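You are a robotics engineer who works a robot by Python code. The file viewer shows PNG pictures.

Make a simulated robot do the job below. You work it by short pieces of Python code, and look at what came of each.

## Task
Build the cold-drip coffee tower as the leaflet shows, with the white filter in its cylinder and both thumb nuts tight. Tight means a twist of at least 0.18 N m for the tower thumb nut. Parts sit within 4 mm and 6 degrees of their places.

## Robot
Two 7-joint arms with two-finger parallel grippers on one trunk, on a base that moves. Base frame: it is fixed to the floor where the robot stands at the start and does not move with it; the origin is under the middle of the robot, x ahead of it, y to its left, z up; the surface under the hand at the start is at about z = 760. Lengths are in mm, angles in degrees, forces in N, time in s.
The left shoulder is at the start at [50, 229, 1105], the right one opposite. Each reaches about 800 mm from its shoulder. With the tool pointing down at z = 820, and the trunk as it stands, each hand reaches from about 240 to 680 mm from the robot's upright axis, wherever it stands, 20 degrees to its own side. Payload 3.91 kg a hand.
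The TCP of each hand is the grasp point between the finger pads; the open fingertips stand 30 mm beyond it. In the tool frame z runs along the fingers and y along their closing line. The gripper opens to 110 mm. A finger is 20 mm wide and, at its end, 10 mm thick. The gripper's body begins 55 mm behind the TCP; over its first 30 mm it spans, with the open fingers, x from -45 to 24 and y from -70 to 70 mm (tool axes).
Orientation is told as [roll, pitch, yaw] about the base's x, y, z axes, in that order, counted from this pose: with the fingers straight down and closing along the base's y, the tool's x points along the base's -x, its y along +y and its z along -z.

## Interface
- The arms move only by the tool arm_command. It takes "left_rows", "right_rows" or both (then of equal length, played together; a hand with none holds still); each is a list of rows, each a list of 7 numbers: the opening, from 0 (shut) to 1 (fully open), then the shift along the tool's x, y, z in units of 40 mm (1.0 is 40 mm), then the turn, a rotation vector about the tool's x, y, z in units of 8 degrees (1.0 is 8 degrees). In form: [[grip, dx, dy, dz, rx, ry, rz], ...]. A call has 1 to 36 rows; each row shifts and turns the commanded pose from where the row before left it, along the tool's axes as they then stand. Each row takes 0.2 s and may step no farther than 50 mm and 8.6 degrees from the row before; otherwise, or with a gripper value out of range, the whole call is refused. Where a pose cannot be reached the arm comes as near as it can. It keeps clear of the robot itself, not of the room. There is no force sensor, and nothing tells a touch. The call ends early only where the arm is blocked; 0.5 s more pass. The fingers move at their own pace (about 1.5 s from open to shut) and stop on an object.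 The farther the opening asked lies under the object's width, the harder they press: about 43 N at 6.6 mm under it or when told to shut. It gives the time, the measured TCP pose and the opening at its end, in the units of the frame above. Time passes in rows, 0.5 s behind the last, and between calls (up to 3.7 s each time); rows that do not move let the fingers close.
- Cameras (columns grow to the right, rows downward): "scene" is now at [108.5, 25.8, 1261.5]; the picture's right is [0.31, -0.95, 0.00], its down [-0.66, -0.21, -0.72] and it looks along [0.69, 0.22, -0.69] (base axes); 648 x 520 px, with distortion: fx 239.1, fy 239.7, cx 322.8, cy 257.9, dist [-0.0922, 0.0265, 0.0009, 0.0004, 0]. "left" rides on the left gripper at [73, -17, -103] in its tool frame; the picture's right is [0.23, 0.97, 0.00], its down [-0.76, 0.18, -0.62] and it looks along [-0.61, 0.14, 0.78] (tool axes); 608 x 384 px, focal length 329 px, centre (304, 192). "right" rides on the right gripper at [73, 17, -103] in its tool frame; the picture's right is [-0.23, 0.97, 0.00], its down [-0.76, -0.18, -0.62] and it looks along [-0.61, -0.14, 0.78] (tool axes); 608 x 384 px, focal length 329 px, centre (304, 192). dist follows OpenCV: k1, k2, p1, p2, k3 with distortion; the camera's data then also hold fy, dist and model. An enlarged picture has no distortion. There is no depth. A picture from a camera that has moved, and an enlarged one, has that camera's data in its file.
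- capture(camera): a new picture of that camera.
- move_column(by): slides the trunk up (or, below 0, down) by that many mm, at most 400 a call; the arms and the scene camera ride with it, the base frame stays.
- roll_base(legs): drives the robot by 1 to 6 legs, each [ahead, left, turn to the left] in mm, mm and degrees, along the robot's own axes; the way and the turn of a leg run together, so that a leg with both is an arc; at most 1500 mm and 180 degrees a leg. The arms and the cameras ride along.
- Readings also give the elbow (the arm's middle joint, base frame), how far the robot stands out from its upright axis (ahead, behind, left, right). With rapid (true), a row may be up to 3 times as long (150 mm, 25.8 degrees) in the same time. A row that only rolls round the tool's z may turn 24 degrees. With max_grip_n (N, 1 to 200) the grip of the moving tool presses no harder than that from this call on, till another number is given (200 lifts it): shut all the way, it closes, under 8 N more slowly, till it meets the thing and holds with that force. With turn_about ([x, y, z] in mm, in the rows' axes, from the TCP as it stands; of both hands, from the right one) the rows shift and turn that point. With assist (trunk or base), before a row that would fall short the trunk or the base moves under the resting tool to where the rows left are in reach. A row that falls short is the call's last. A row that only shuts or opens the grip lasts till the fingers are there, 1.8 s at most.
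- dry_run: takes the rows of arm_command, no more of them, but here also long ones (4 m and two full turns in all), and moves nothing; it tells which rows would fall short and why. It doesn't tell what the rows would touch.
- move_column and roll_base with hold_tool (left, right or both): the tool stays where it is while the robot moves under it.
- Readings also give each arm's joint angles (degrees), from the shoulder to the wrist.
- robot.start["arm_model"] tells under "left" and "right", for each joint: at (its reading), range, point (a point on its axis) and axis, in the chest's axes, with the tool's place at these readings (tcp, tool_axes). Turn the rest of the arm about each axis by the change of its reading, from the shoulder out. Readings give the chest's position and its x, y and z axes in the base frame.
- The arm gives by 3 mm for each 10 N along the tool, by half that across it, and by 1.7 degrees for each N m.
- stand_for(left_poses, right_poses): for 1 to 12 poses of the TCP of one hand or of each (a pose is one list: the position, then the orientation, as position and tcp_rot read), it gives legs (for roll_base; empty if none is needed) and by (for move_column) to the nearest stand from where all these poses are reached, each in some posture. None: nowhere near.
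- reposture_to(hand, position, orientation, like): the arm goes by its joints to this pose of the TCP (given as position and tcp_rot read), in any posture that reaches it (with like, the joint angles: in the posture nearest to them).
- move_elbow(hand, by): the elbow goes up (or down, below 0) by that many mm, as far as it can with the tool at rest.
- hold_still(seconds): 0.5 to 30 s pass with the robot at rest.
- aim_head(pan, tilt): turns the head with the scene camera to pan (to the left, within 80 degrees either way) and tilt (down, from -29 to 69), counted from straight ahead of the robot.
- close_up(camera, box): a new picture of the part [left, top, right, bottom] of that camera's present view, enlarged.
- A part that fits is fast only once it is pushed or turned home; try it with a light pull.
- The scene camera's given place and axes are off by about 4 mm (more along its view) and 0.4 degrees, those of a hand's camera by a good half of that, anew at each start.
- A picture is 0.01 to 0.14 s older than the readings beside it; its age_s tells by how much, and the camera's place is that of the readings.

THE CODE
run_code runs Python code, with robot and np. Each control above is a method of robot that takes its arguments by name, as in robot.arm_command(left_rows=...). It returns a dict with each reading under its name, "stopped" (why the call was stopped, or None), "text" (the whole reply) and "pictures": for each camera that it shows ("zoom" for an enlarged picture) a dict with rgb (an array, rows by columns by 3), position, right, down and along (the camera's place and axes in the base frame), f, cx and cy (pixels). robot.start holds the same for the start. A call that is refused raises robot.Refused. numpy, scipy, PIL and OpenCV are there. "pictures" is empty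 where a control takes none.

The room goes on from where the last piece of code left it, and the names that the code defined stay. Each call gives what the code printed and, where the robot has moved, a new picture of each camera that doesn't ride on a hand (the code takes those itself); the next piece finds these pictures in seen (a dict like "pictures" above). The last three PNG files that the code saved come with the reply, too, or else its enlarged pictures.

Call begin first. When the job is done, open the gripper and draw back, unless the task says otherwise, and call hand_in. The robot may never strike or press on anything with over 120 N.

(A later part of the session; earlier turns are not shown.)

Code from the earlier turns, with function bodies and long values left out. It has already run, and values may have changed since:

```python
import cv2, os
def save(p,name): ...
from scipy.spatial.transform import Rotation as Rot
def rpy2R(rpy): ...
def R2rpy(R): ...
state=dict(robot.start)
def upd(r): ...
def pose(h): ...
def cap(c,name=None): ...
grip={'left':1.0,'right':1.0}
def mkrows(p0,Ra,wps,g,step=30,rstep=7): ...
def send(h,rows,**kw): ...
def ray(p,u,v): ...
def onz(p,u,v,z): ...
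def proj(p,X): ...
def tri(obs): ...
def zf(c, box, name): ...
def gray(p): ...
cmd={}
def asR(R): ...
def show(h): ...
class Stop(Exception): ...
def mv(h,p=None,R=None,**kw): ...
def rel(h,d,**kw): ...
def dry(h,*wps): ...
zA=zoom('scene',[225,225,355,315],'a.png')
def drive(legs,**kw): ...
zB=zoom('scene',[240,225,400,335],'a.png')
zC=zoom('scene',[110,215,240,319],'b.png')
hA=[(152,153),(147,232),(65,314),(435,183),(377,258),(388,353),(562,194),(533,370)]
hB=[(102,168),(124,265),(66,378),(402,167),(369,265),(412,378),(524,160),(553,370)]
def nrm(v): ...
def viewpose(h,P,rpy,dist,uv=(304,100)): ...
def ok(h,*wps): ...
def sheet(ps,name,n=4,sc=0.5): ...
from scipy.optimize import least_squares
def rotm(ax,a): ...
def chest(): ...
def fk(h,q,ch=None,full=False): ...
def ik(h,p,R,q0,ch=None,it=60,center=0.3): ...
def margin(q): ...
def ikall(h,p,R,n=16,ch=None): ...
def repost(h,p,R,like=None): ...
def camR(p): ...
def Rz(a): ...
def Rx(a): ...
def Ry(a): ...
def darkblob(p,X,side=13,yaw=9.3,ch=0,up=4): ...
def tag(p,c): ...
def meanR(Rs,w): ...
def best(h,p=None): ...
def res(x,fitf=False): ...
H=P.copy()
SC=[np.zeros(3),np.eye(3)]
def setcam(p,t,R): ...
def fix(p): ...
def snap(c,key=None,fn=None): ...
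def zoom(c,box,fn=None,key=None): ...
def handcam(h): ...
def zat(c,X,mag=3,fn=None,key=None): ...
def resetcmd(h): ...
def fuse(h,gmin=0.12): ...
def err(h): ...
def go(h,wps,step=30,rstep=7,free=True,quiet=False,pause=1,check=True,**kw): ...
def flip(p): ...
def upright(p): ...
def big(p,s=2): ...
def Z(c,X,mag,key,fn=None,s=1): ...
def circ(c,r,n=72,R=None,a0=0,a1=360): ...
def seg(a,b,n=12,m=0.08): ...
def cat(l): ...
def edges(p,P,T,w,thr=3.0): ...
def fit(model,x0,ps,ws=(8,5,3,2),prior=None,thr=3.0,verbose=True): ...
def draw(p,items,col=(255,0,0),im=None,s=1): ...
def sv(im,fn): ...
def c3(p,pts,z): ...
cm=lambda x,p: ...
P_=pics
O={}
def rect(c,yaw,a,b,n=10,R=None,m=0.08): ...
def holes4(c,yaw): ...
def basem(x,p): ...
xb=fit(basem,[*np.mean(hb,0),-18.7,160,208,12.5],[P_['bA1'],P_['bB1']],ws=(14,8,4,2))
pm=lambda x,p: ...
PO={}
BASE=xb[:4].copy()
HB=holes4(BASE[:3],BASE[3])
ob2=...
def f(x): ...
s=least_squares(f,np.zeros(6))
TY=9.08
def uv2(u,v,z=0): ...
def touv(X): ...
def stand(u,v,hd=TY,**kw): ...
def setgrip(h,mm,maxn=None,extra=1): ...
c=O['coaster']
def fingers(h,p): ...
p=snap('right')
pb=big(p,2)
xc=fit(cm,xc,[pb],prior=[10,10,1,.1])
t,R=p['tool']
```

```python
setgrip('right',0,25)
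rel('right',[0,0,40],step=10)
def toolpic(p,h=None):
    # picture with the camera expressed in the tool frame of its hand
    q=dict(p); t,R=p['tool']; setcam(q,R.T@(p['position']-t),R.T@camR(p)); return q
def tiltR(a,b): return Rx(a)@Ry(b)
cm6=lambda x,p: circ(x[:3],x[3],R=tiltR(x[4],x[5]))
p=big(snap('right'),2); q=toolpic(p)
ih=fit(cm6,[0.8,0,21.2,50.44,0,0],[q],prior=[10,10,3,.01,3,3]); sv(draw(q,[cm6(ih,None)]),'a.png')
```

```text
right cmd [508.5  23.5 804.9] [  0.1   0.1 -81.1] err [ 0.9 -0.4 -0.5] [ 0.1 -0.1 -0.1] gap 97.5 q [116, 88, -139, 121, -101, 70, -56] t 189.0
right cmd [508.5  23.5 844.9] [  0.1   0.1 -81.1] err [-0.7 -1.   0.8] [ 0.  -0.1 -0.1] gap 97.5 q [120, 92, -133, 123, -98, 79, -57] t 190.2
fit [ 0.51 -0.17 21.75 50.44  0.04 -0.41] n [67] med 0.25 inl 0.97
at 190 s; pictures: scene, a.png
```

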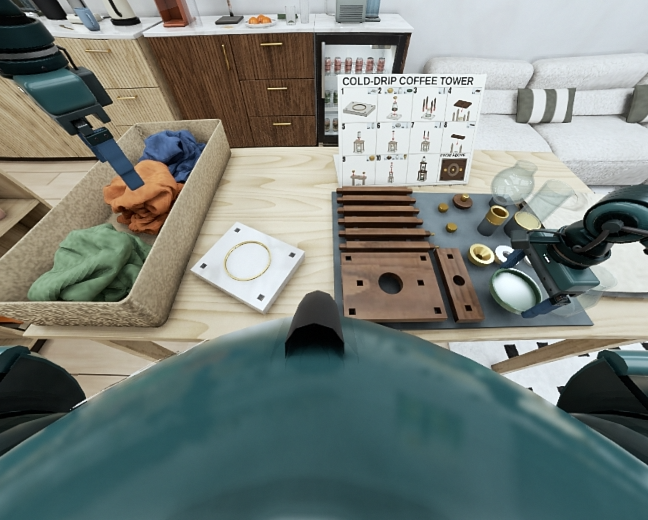

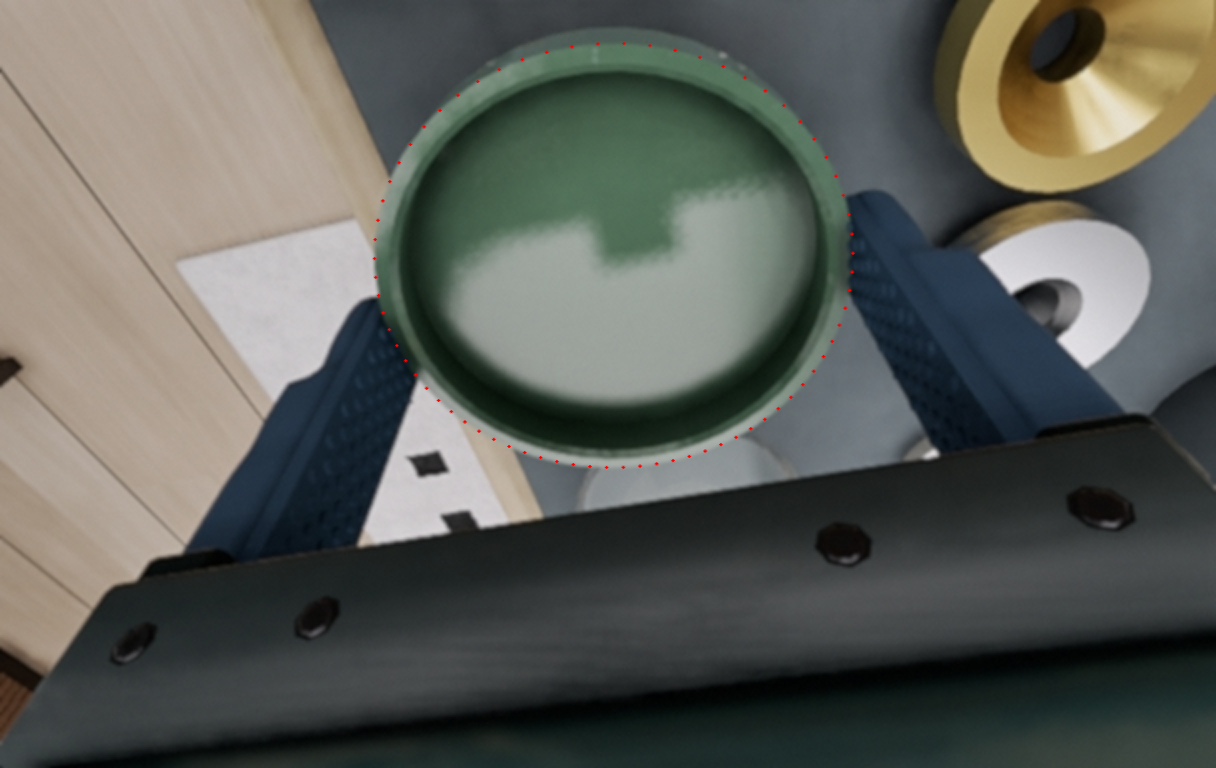

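```python
go('right',[([540,60,950],None),([560,300,950],[0,0,-40]),([BASE[0],BASE[1],930],[0,0,-10])])
mv('right',[BASE[0],BASE[1],850],pause=2)
p=big(snap('right'),2)
def maskhand(p,h,extra=()):
    # mask out gripper body and fingers
    Hh,W=p['rgb'].shape[:2]; m=np.ones((Hh,W),np.uint8); t,R=best(h,p); g=p['gap'][h]/2
    def hull(P):
        P=np.array(P,float); Y=(P-p['position'])@p['along']; uv=proj(p,P[Y>5]); cv2.fillConvexPoly(m,cv2.convexHull(np.clip(uv,-5000,5000).astype(np.int32)),0)
    for s in(1,-1): hull([t+R@np.array([a,s*b,c]) for a in(-12,13) for b in(g-2,g+20) for c in(32,-55)])
    hull([t+R@np.array([a,b,c]) for a in(-45,25) for b in(-75,75) for c in(-52,-75)])
    for P in extra: hull(P)
    p['mask']=m>0; return p
def basem2(x,p): return cat([rect(x[:3],x[3],170,210,24)]+[rect(hh,x[3],12.4,12.4,4,m=0.2) for hh in holes4(x[:3],x[3])]+[circ([x[0],x[1],x[2]+4.3],54.9,60)])
t,R=p['tool']; held=np.vstack([circ(t+R@(ih[:3]+[0,0,dz]),53,R=R)[0] for dz in(0,15)])
maskhand(p,'right',[held])
xb2=fit(basem2,BASE,[p],ws=(10,5,3,2),prior=[5,5,1,1])
sv(draw(p,[basem2(xb2,None)]),'a.png')
Z('scene',BASE[:3]+[0,0,20],4,'tmp','b.png');
```

```text
right cmd [513.4 603.1 930. ] [  0.   0. -10.] err [-1.7 -0.2  1.3] [ 0.1 -0.1  0.1] gap 97.5 q [101, -18, -101, 61, -74, 83, -83] t 195.7
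right cmd [513.4 603.1 850. ] [  0.  -0. -10.] err [-2.3  0.7  0.7] [ 0.1 -0.1  0.1] gap 97.5 q [92, -20, -107, 60, -79, 76, -83] t 196.8
fit [513.79 603.78 785.44 -18.88] n [51] med 0.23 inl 0.96
at 197 s; pictures: scene, a.png, b.png
```

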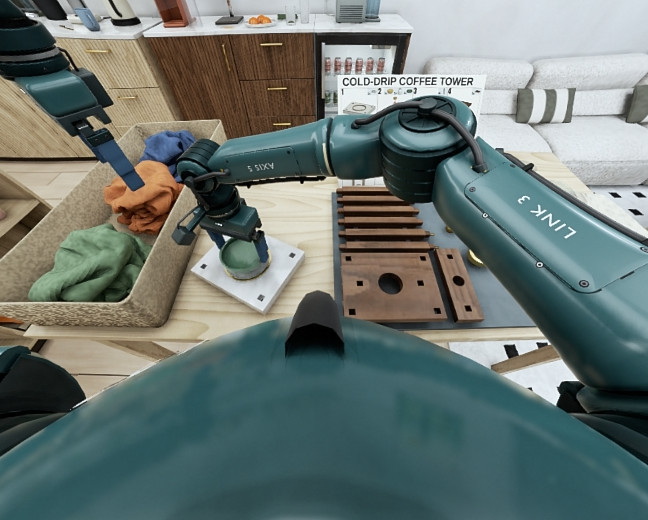

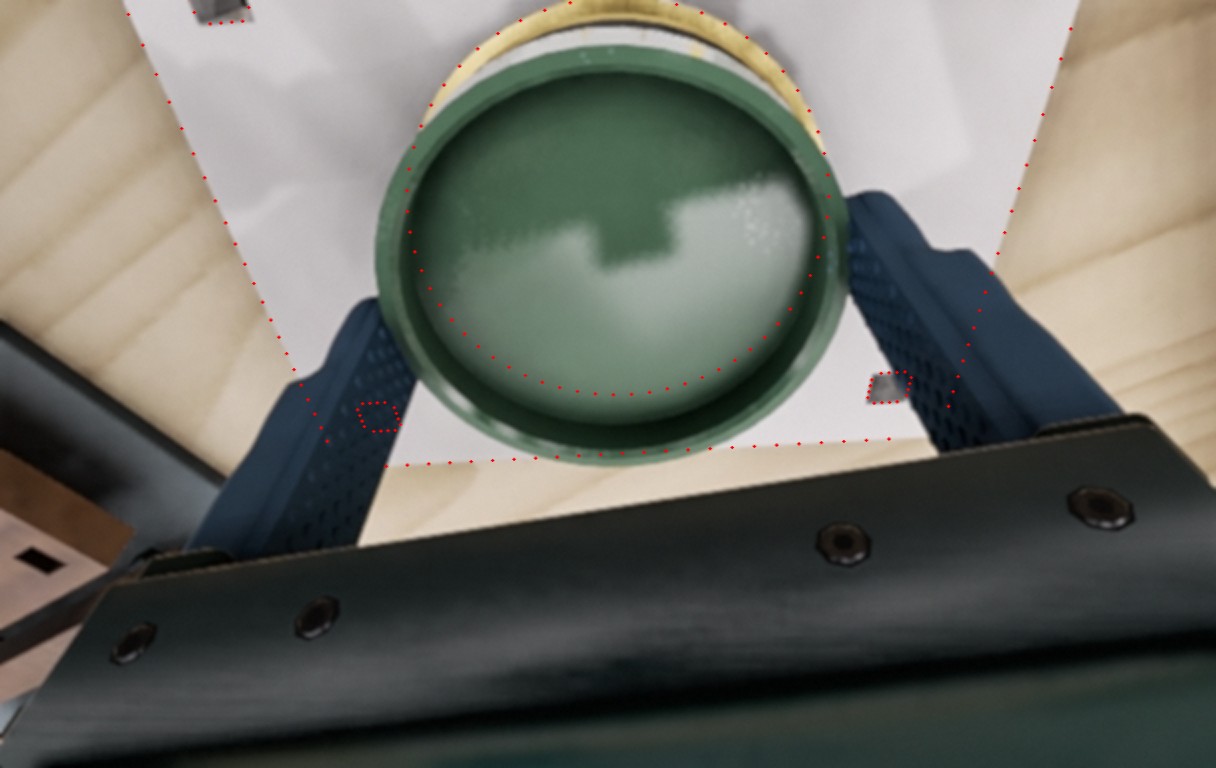

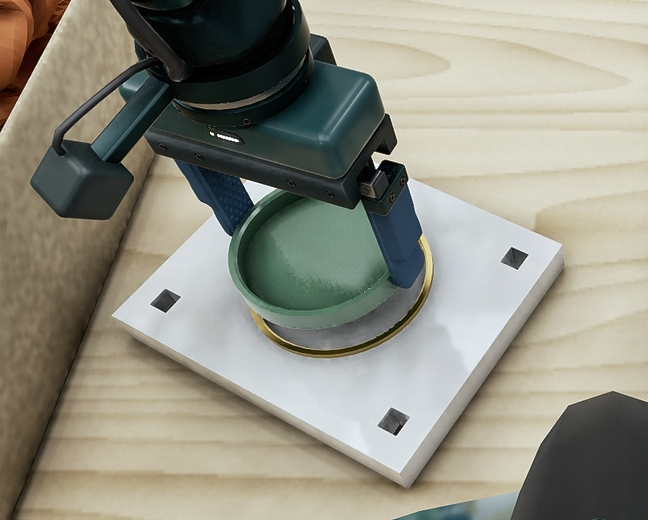

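```python
def meas_co(fn='a.png'):
    global ih
    p=big(snap('right'),2); t,R=p['tool']; q=toolpic(p)
    ih=fit(cm6,ih,[q],prior=[10,10,3,.01,3,3])
    held=np.vstack([circ(t+R@(ih[:3]+[0,0,dz]),52,R=R)[0] for dz in(0,15)])
    maskhand(p,'right',[held])
    xb2=fit(basem2,BASE,[p],ws=(10,5,3,2),prior=[5,5,1,1])
    Ri=tiltR(ih[4],ih[5]); bot=t+R@(ih[:3]+Ri[:,2]*14.7)
    print('bottom-base',bot-xb2[:3],'axis',R@Ri[:,2])
    sv(draw(q,[cm6(ih,None)],(0,0,255),draw(p,[basem2(xb2,None)])),fn)
    return bot-xb2[:3]
d=meas_co()
mv('right',cmd['right'][0]+[-d[0],-d[1],7.5-d[2]],step=8,pause=2)
d=meas_co()
```

```text
fit [ 0.3  -0.24 21.97 50.44  0.2  -0.07] n [71] med 0.2 inl 0.93
fit [513.78 603.79 785.45 -18.86] n [54] med 0.24 inl 0.94
bottom-base [-3.17 -0.23 28.34] axis [ 0. -0. -1.]
right cmd [516.3 603.4 829.2] [  0.  -0. -10.] err [-2.8  0.5  0.8] [ 0.1 -0.   0.1] gap 97.5 q [90, -20, -108, 58, -80, 74, -84] t 197.9
fit [ 0.38 -0.16 21.77 50.44  0.26  0.1 ] n [69] med 0.23 inl 0.94
fit [513.74 603.88 785.81 -18.83] n [47] med 0.33 inl 1.0
bottom-base [-0.64 -0.44  7.62] axis [-0. -0. -1.]
at 198 s; pictures: scene, a.png
```

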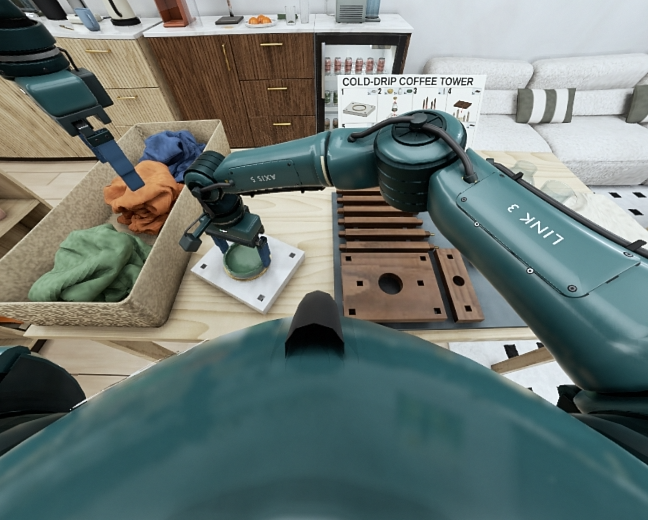

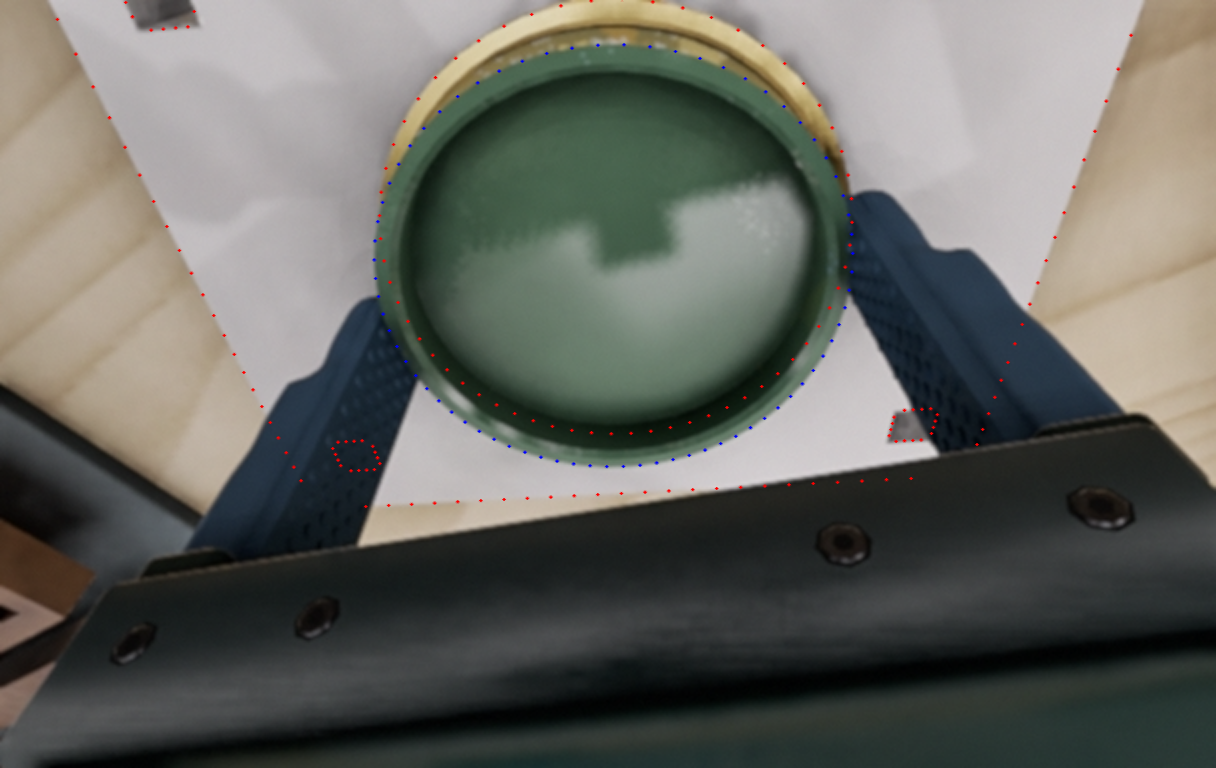

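```python
kv={'left':[4.,0.05],'right':[4.,0.05]}; lastp={h:cmd[h][0].copy() for h in cmd}
def resetcmd(h):
    p,R=best(h); cmd[h]=[p.copy(),R.copy()]; kv[h]=[0.6,0.02]; lastp[h]=p.copy()
def fuse(h):
    p,R=best(h); kv[h][0]+=(0.003*np.linalg.norm(cmd[h][0]-lastp[h]))**2+0.01; kv[h][1]+=0.0003
    g=kv[h][0]/(kv[h][0]+0.6); kv[h][0]*=1-g; gr=kv[h][1]/(kv[h][1]+0.02); kv[h][1]*=1-gr
    cmd[h][0]=cmd[h][0]+g*(p-cmd[h][0]); lastp[h]=cmd[h][0].copy()
    cmd[h][1]=Rot.from_rotvec(gr*Rot.from_matrix(R@cmd[h][1].T).as_rotvec()).as_matrix()@cmd[h][1]
fuse('right')
rel('right',[0.6,0.4,-4],step=2,free=False)
d=meas_co()
rel('right',[-d[0],-d[1],-d[2]-1.0],step=2,free=False,pause=2)
d=meas_co()
Z('scene',BASE[:3]+[0,0,10],6,'tmp','b.png');
```

```text
right cmd [514.5 604.2 825.9] [ 0.1 -0.  -9.9] err [ 1.4 -0.3 -0.1] [ 0. -0.  0.] gap 97.5 q [89, -21, -109, 57, -80, 74, -85] t 198.8
fit [ 0.35 -0.18 21.82 50.44  0.26  0.06] n [68] med 0.22 inl 0.96
fit [513.64 603.93 785.78 -18.99] n [48] med 0.18 inl 0.94
bottom-base [ 1.48 -0.07  3.44] axis [-0. -0. -1.]
right cmd [513.  604.3 821.5] [ 0.1 -0.  -9.9] err [ 1.8 -0.6  0.9] [0.1 0.1 0. ] gap 97.5 q [89, -21, -109, 57, -81, 74, -84] t 199.9
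fit [ 0.39 -0.2  21.76 50.44  0.2   0.08] n [69] med 0.21 inl 0.9
fit [513.79 603.53 785.65 -18.76] n [52] med 0.29 inl 0.94
bottom-base [ 0.45 -0.18  0.26] axis [-0.  0. -1.]
at 200 s; pictures: scene, a.png, b.png
```

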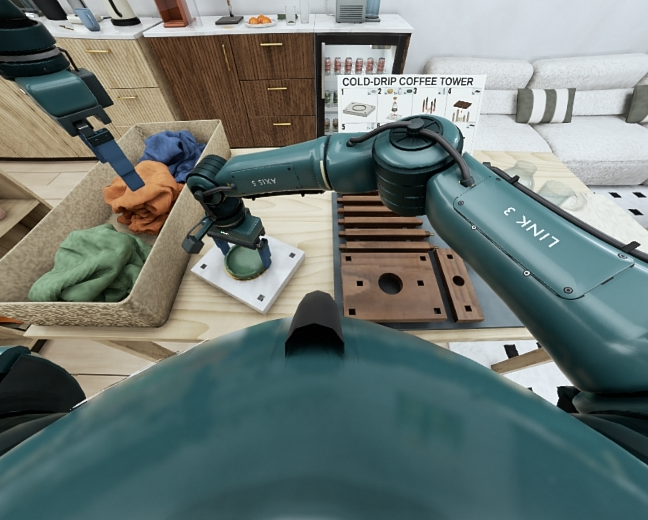

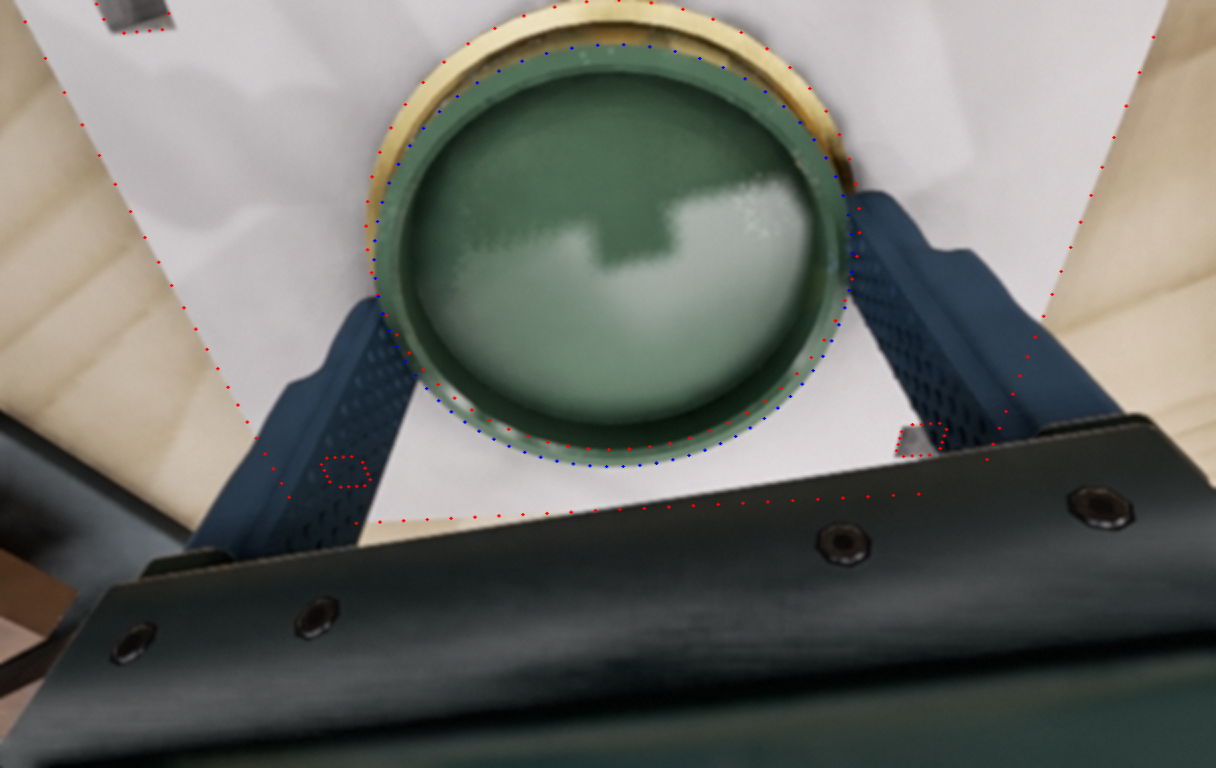

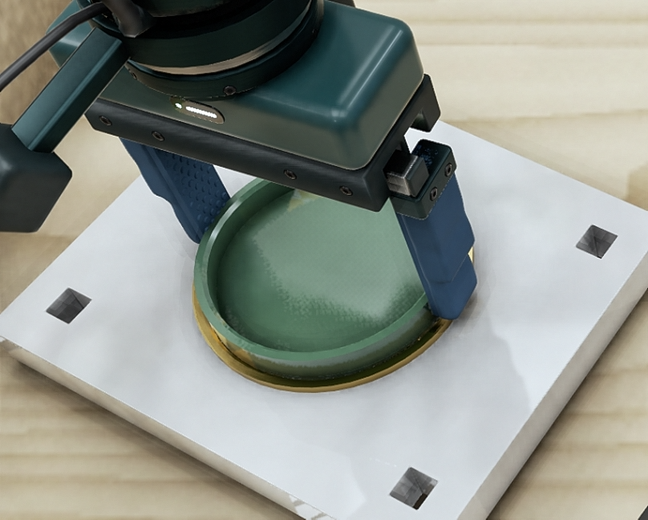

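```python
rel('right',[0,0,-1.5],step=2,free=False,pause=1)
setgrip('right',110)
rel('right',[0,0,40],step=15,free=False); resetcmd('right')
mv('right',[BASE[0]+10,BASE[1],930],pause=2)
p=maskhand(big(snap('right'),2),'right')
xb2=fit(basem2,BASE,[p],ws=(10,5,3,2),prior=[5,5,1,1])
xc=fit(cm6,[*BASE[:2],800.7,50.44,0,0],[p],ws=(5,3,2),prior=[10,10,3,.01,3,3]); print(xc[:3]-xb2[:3])
sv(draw(p,[basem2(xb2,None),cm6(xc,None)]),'a.png')
```

```text
right cmd [513.  604.3 820. ] [ 0.1 -0.  -9.9] err [ 2.  -2.6  2.2] [ 0.1  0.1 -0.1] gap 97.5 q [89, -21, -109, 57, -81, 74, -85] t 200.4
right cmd [513.  604.3 820. ] [ 0.1 -0.  -9.9] err [-0.  -1.3 -0.5] [-0.5  0.1  0. ] gap 110.1 q [88, -21, -109, 56, -81, 74, -85] t 201.2
right cmd [513.  604.3 860. ] [ 0.1 -0.  -9.9] err [ 0.8 -2.4 -0.6] [-0.3 -0.1 -0. ] gap 110.1 q [93, -20, -106, 59, -79, 77, -84] t 202.2
right cmd [523.4 603.1 930. ] [-0.2 -0.2 -9.9] err [1.  1.5 2. ] [0.  0.  0.1] gap 110.1 q [100, -19, -100, 57, -75, 84, -86] t 203.3
fit [513.95 603.59 786.38 -18.92] n [118] med 0.24 inl 0.93
fit [512.73 604.2  799.79  50.44  -2.08  -3.94] n [50] med 0.21 inl 0.96
[-1.22  0.61 13.41]
at 203 s; pictures: scene, a.png
```

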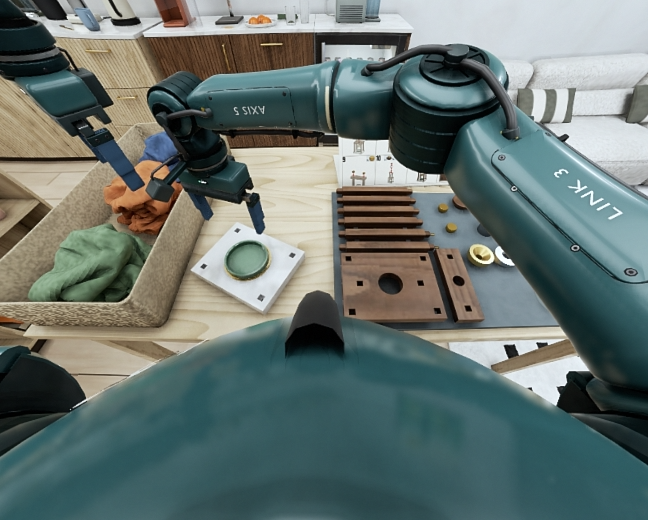

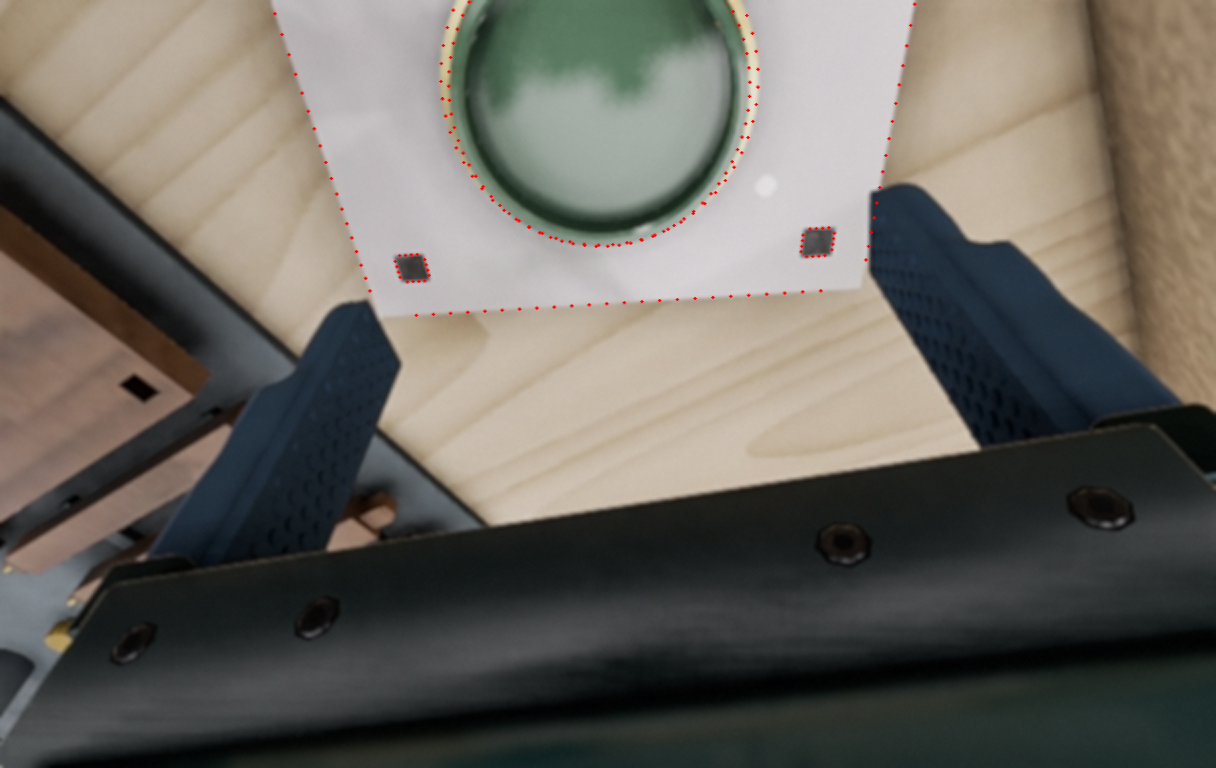

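```python
mv('right',[BASE[0]-45,BASE[1]+5,930],pause=2)
p=maskhand(big(snap('right'),2),'right'); z=Z('scene',BASE[:3]+[0,0,10],6,'tmp',None,1.5)
xb2=fit(basem2,BASE,[p],ws=(10,5,3,2),prior=[5,5,1,1])
xc=fit(cm6,[*BASE[:2],800.7,50.44,0,0],[p,z],ws=(5,3,2),prior=[10,10,3,.01,3,3]); print(xc[:3]-xb2[:3])
sv(draw(z,[basem2(xb2,None),cm6(xc,None)]),'b.png')
c=O['carafe']
go('right',[([540,400,1000],[0,0,-40]),([560,0,1000],[0,0,-81]),([c[0],c[1],960],None)],pause=2)
p=big(snap('right'),2)
xc=fit(cm,c,[p],prior=[10,10,.3,.1],thr=1.5); sv(draw(p,[cm(xc,None),circ([*xc[:2],768.6],43)]),'a.png')
```

```text
right cmd [468.4 608.1 930. ] [-0.2 -0.2 -9.9] err [-1.2  1.1 -1.2] [-0.  -0.1  0. ] gap 110.1 q [101, -20, -100, 68, -75, 81, -76] t 204.2
fit [512.99 603.27 785.62 -18.88] n [178] med 0.22 inl 0.93
fit [513.16 603.32 800.52  50.44   1.03  -0.36] n [68, 46] med 0.42 inl 0.7
[ 0.17  0.05 14.9 ]
right cmd [ 529.  -104.2  960. ] [  0.   0. -81.] err [ 1.4 -0.6 -2.4] [0.4 0.2 0.2] gap 110.1 q [114, 98, -103, 104, -90, 101, -84] t 209.9
fit [ 528.07 -104.16  878.23   27.08] n [66] med 0.25 inl 0.91
at 210 s; pictures: scene, b.png, a.png
```

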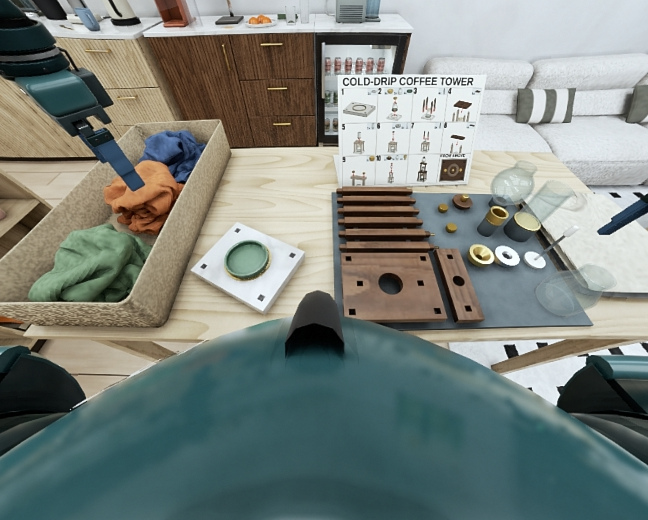

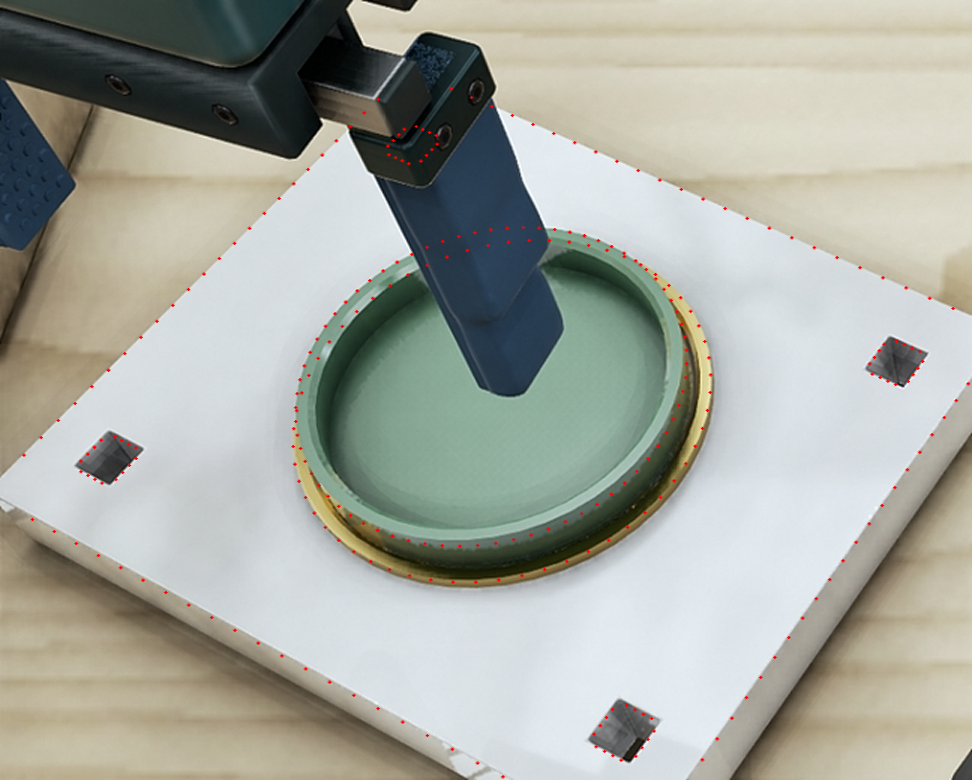

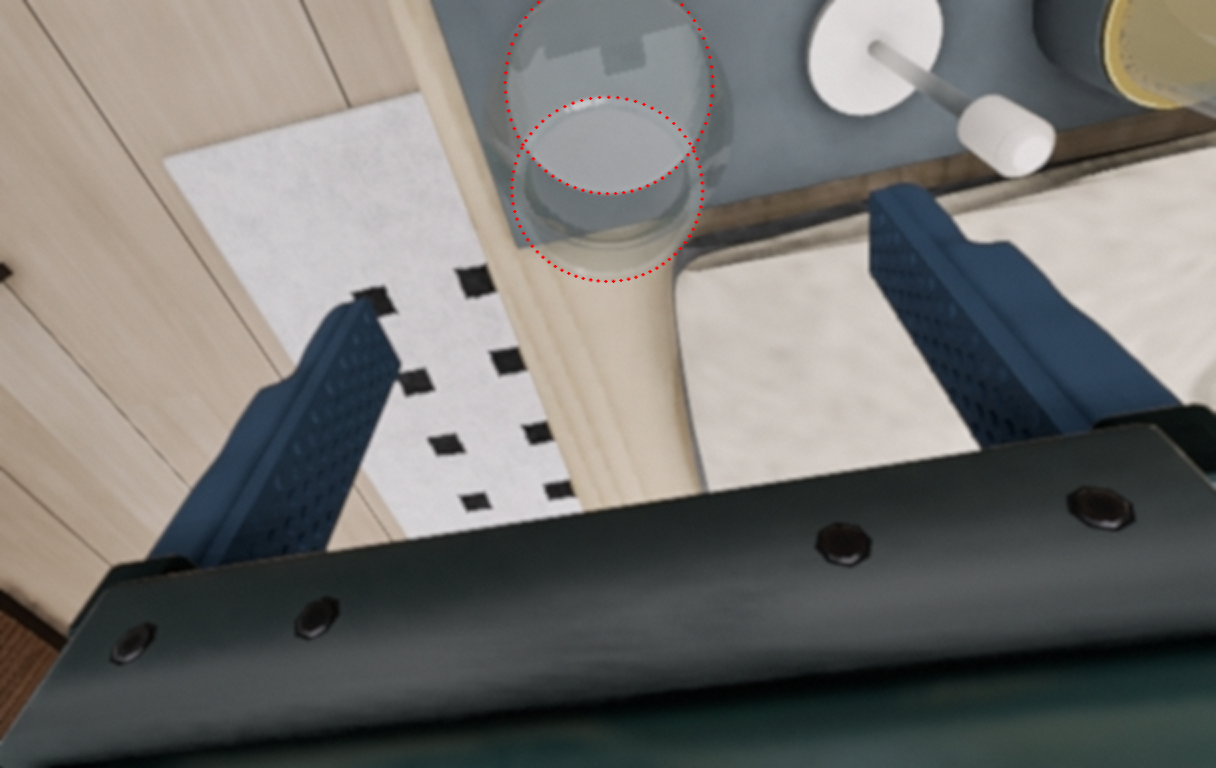

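```python
setgrip('right',76,extra=0)
mv('right',[528.4,-104.2,915],[0,0,-81],step=15)
mv('right',[528.4,-104.2,888],step=10,pause=2)
p=big(snap('right'),2)
xc=fit(cm,xc,[p],prior=[10,10,1,.1],thr=1.5); t,R=p['tool']; print(R.T@(xc[:3]-t))
sv(draw(p,[cm(xc,None),circ([*xc[:2],768.6],43)]+fingers('right',p)),'a.png')
```

```text
right cmd [ 530.2 -104.7  957.9] [ -0.    0.1 -80.9] err [-0.   0.1 -0.3] [0.3 0.1 0.1] gap 76.4 q [114, 98, -103, 104, -90, 101, -84] t 211.5
right cmd [ 528.4 -104.2  915. ] [  0.   0. -81.] err [-1.2 -0.3 -1.8] [0.3 0.2 0.2] gap 76.4 q [109, 100, -106, 105, -92, 93, -84] t 212.5
right cmd [ 528.4 -104.2  888. ] [ -0.    0.1 -81. ] err [-0.6  0.6 -1.4] [-0.2  0.1  0.2] gap 76.4 q [106, 100, -109, 105, -93, 88, -84] t 213.6
fit [ 527.94 -104.25  877.72   27.06] n [67] med 0.27 inl 0.99
[-0.49  0.26  9.04]
at 214 s; pictures: scene, a.png
```

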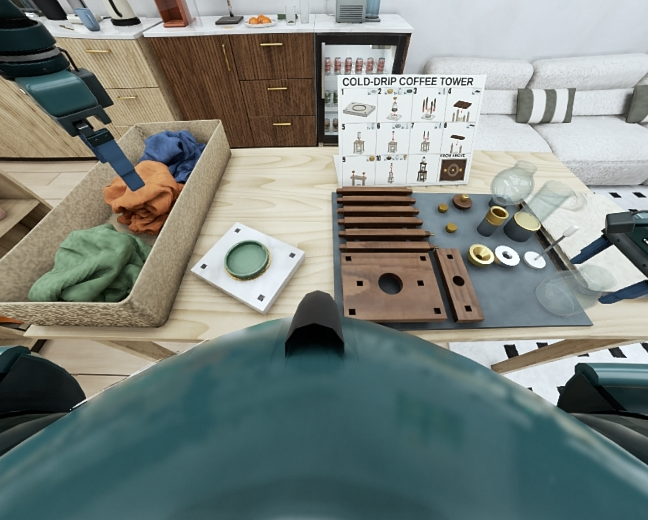

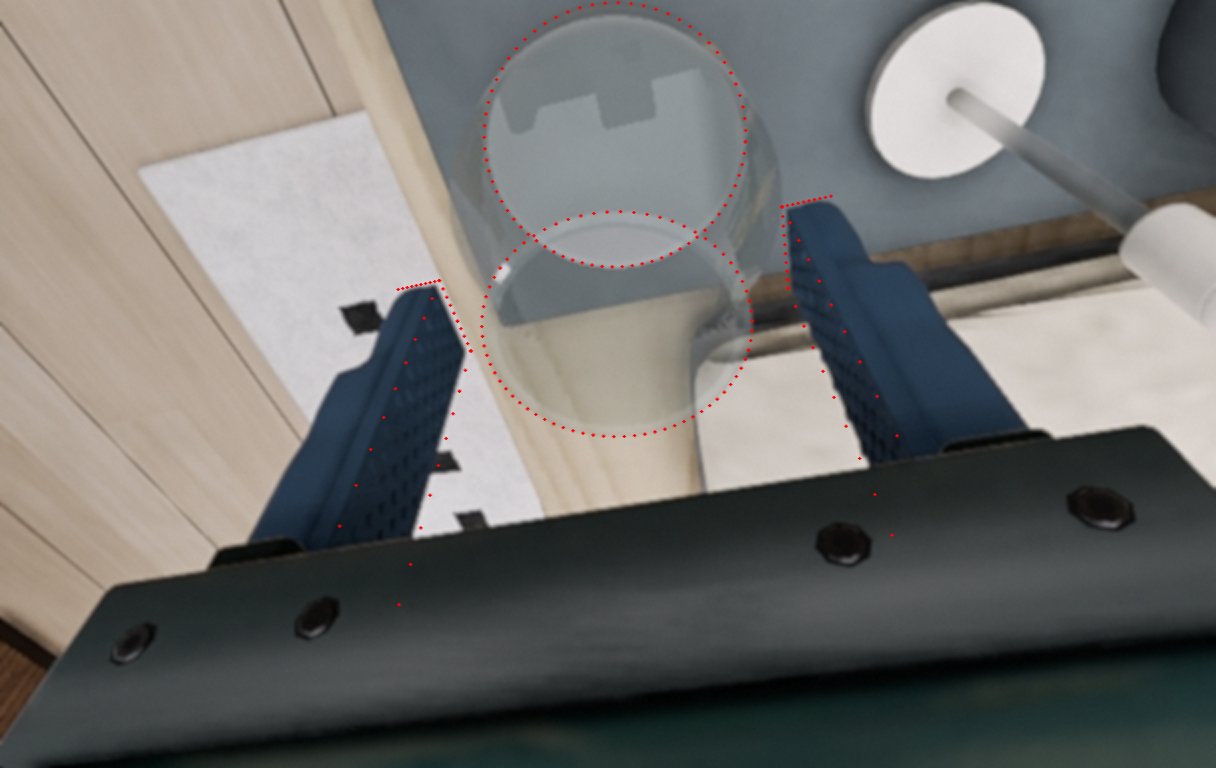

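```python
rel('right',[0,0,3],step=5)
setgrip('right',0,20)
rel('right',[0,0,30],step=8)
p=big(snap('right'),2); q=toolpic(p)
def carm(x,p):
    R=tiltR(x[3],x[4]); c=x[:3]
    return cat([circ(c,27.05,R=R),circ(c+R[:,2]*106.5,43,R=R)])
ih=fit(carm,[-0.5,0,12,0,0],[q],prior=[10,10,3,3,3],thr=1.5); sv(draw(q,[carm(ih,None)]),'a.png')
```

```text
right cmd [ 528.2 -104.   890.5] [ -0.1   0.  -80.9] err [ 0.8  0.7 -0.9] [-0.1  0.   0.2] gap 76.4 q [106, 99, -109, 105, -93, 89, -84] t 214.2
right cmd [ 528.4 -103.8  890.3] [ -0.1   0.  -80.9] err [ 0.2  0.2 -0.7] [-0.1  0.   0.1] gap 52.9 q [106, 99, -109, 105, -93, 89, -84] t 215.9
right cmd [ 528.4 -103.8  920.3] [ -0.1   0.  -80.9] err [ 0.9  0.9 -0.4] [-0.1  0.1  0. ] gap 52.9 q [108, 99, -104, 105, -92, 94, -84] t 217.1
fit [-0.21  0.   11.54 -0.16  0.63] n [109] med 0.55 inl 0.83
at 217 s; pictures: scene, a.png
```

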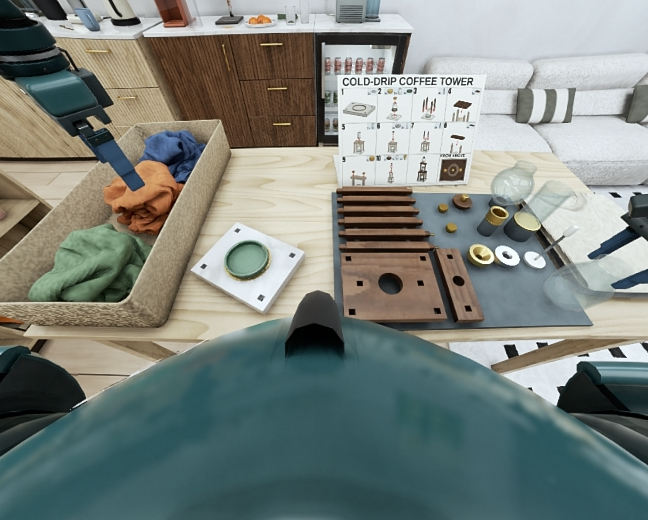

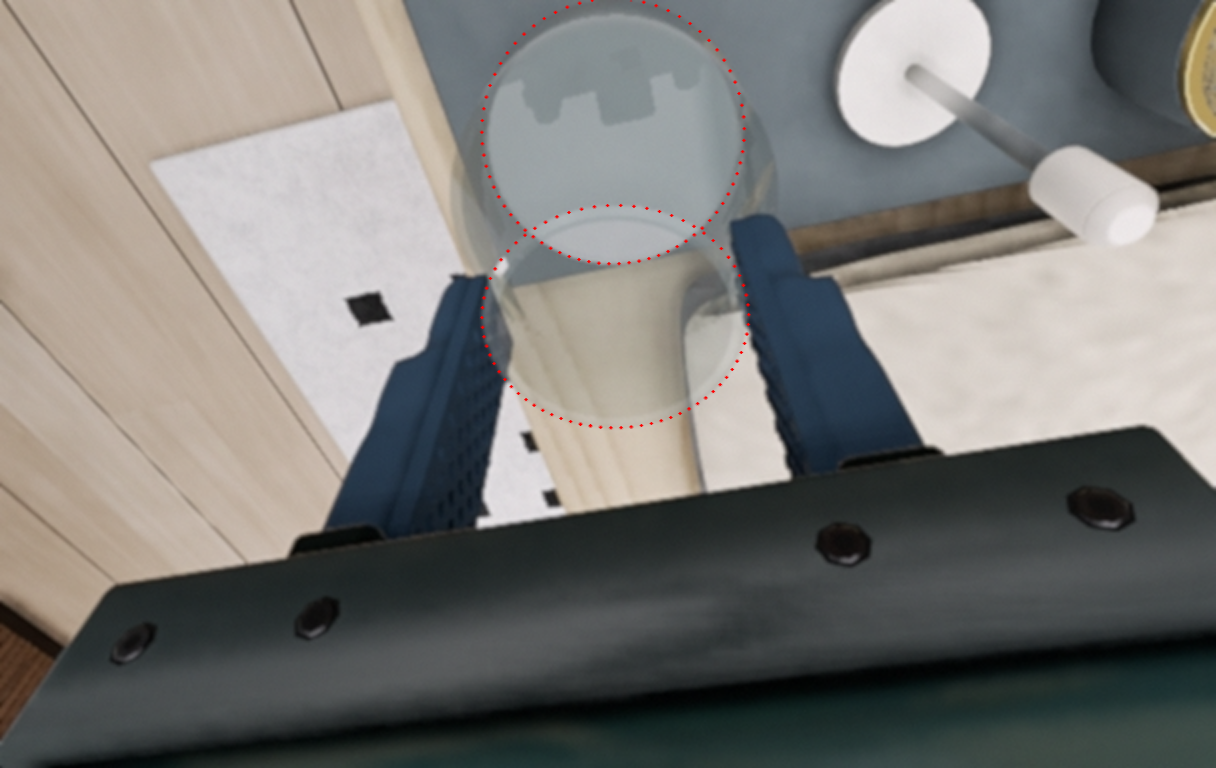

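```python
BASE=np.array([513.4,603.4,786.0,-18.9])
go('right',[([528,-104,990],None)],step=20)
go('right',[([520,100,1000],[0,0,-70]),([530,350,1000],[0,0,-40]),([BASE[0],BASE[1],990],[0,0,-19])],step=25)
mv('right',[BASE[0],BASE[1],932],[0,0,-19],step=15,pause=3)
def carm(x,p):
    R=tiltR(x[3],x[4]); c=x[:3]
    return cat([circ(c,27.05,R=R)])
def meas_car():
    global ih
    p=big(snap('right'),2); t,R=p['tool']; q=toolpic(p)
    ih=fit(carm,ih*[1,1,1,0,0],[q],prior=[10,10,3,.1,.1],thr=1.5)
    held=np.vstack([circ(t+R@(ih[:3]+[0,0,dz]),r,R=R)[0] for dz,r in((0,29),(50,45),(110,45))])
    maskhand(p,'right',[held])
    xb2=fit(basem2,BASE,[p],ws=(10,5,3,2),prior=[5,5,1,1])
    bot=t+R@(ih[:3]+[0,0,110]); print('bottom-base',bot-xb2[:3])
    sv(draw(p,[circ(bot,43,R=R),circ(bot+[0,0,110],27,R=R)],(0,0,255),draw(p,[basem2(xb2,None)])),'a.png')
    z=Z('scene',BASE[:3]+[0,0,40],5,'tmp',None,1.5); sv(draw(z,[circ(bot,43,n=24,R=R),circ(BASE[:3]+[0,0,14.8],50.4,n=24)]),'b.png')
    return bot-xb2[:3]
d=meas_car()
```

```text
right cmd [ 528. -104.  990.] [ -0.1   0.  -80.9] err [ 0.7  0.5 -0.1] [-0.   0.1  0. ] gap 52.9 q [111, 97, -95, 104, -89, 106, -83] t 218.3
right cmd [513.4 603.4 990. ] [  0.   0. -19.] err [ 1.8 -1.9  0.7] [ 0.3  0.2 -0.2] gap 52.9 q [104, -18, -93, 59, -74, 90, -75] t 225.1
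right cmd [513.4 603.4 932. ] [  0.   0. -19.] err [0.3 1.1 1.2] [ 0.3  0.2 -0.2] gap 52.9 q [98, -18, -98, 60, -78, 85, -74] t 226.5
fit [-0.43 -0.1  11.93 -0.03 -0.09] n [66] med 0.16 inl 0.95
fit [513.01 603.74 785.41 -19.03] n [60] med 0.18 inl 0.97
bottom-base [ 0.75  0.76 26.25]
at 227 s; pictures: scene, a.png, b.png
```

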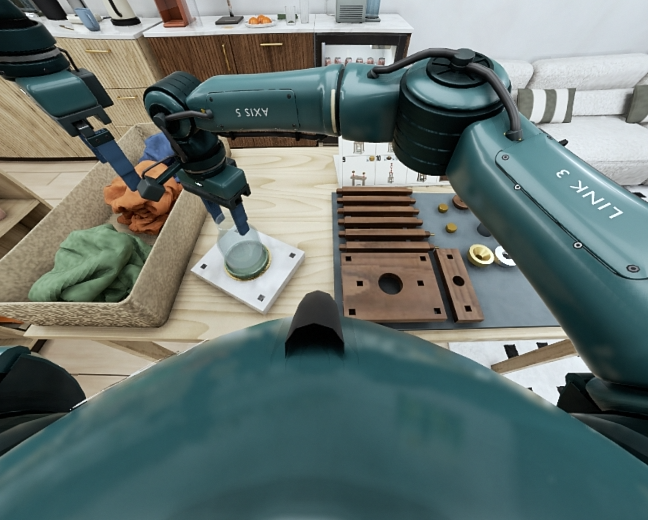

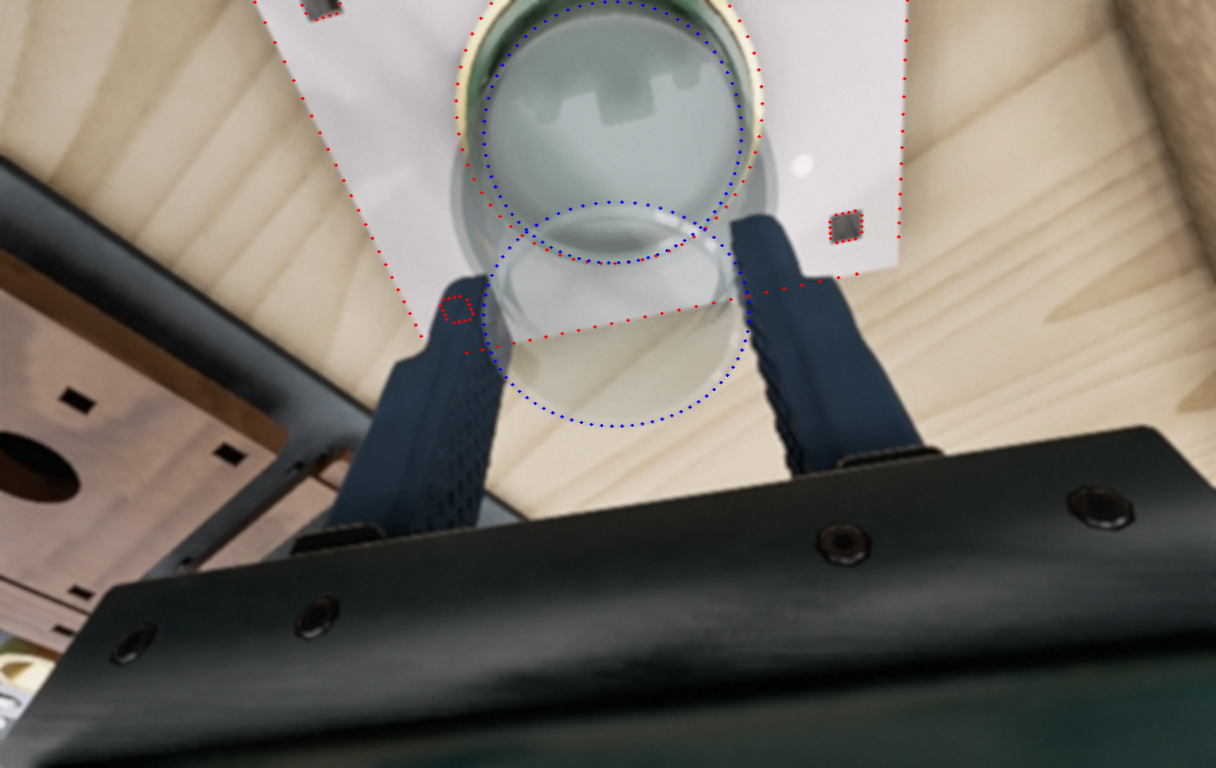

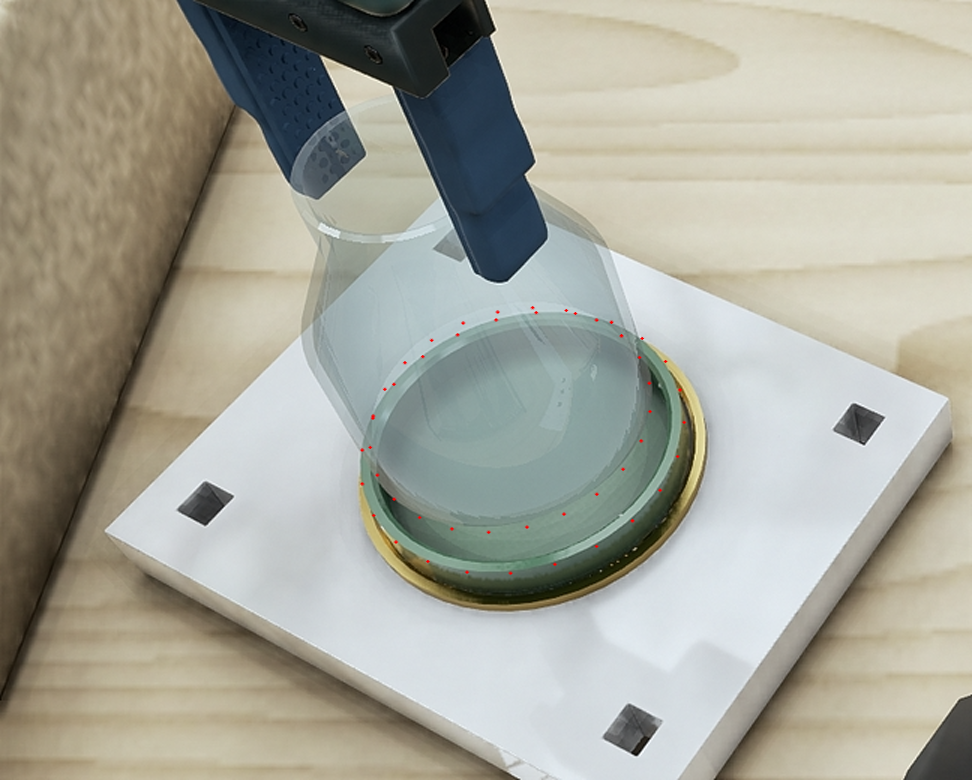

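```python
rel('right',[-d[0],-d[1],-d[2]+12],step=4,free=False,pause=2)
d=meas_car()
for i in range(5):
    rel('right',[-d[0]*0.5,-d[1]*0.5,-2.2],step=2,free=False,pause=1)
    d0=d; d=meas_car()
    if err('right')[0][2]>2.8: break
```

```text
right cmd [512.8 603.2 918.3] [  0.   0. -19.] err [-0.5  1.7 -1. ] [ 0.2  0.2 -0.2] gap 52.9 q [97, -18, -99, 60, -78, 84, -74] t 227.8
fit [-0.46 -0.07 11.94 -0.   -0.11] n [67] med 0.23 inl 0.96
fit [513.04 603.75 784.87 -18.87] n [66] med 0.14 inl 1.0
bottom-base [-1.12  1.51 10.67]
right cmd [513.4 602.4 916.1] [  0.   0. -19.] err [-0.5  1.6 -0.6] [ 0.3  0.1 -0.2] gap 52.9 q [97, -18, -99, 61, -79, 83, -74] t 228.5
fit [-0.41 -0.09 11.89  0.01 -0.04] n [68] med 0.19 inl 0.96
fit [513.19 603.6  784.52 -18.93] n [65] med 0.19 inl 1.0
bottom-base [-0.23  0.65  8.91]
right cmd [513.5 602.1 913.9] [  0.   0. -19.] err [-0.7  1.9 -0.6] [ 0.2  0.1 -0.2] gap 52.9 q [97, -18, -99, 61, -79, 83, -74] t 229.2
fit [-0.41 -0.08 11.86  0.02 -0.06] n [66] med 0.21 inl 0.95
fit [512.91 603.46 784.86 -18.92] n [65] med 0.15 inl 1.0
bottom-base [-0.01  0.74  6.94]
right cmd [513.5 601.7 911.7] [  0.   0. -19.] err [-0.3  1.1 -0.7] [ 0.2  0.1 -0.2] gap 52.9 q [96, -18, -99, 61, -79, 83, -74] t 229.9
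fit [-0.42 -0.08 11.88 -0.01 -0.04] n [65] med 0.2 inl 0.97
fit [512.89 603.17 784.76 -18.88] n [67] med 0.21 inl 0.99
bottom-base [ 0.26 -0.14  4.53]
right cmd [513.4 601.8 909.5] [  0.   0. -19.] err [-0.6  1.8  1. ] [ 0.  -0.1 -0.2] gap 52.9 q [96, -18, -99, 61, -79, 83, -74] t 230.8
fit [-0.43 -0.1  11.86 -0.05 -0.06] n [65] med 0.2 inl 0.95
fit [513.2  603.63 784.6  -18.93] n [67] med 0.2 inl 0.99
bottom-base [ 0.05 -0.29  4.31]
right cmd [513.3 602.  907.3] [  0.   0. -19.] err [-0.4  1.6  3.6] [-0.  -0.  -0.2] gap 52.9 q [96, -18, -99, 60, -79, 83, -74] t 231.5
fit [-0.41 -0.09 11.88 -0.01 -0.06] n [65] med 0.19 inl 0.97
fit [513.26 603.47 784.92 -18.92] n [67] med 0.16 inl 1.0
bottom-base [ 0.01 -0.29  4.21]
at 232 s; pictures: scene, a.png, b.png
```

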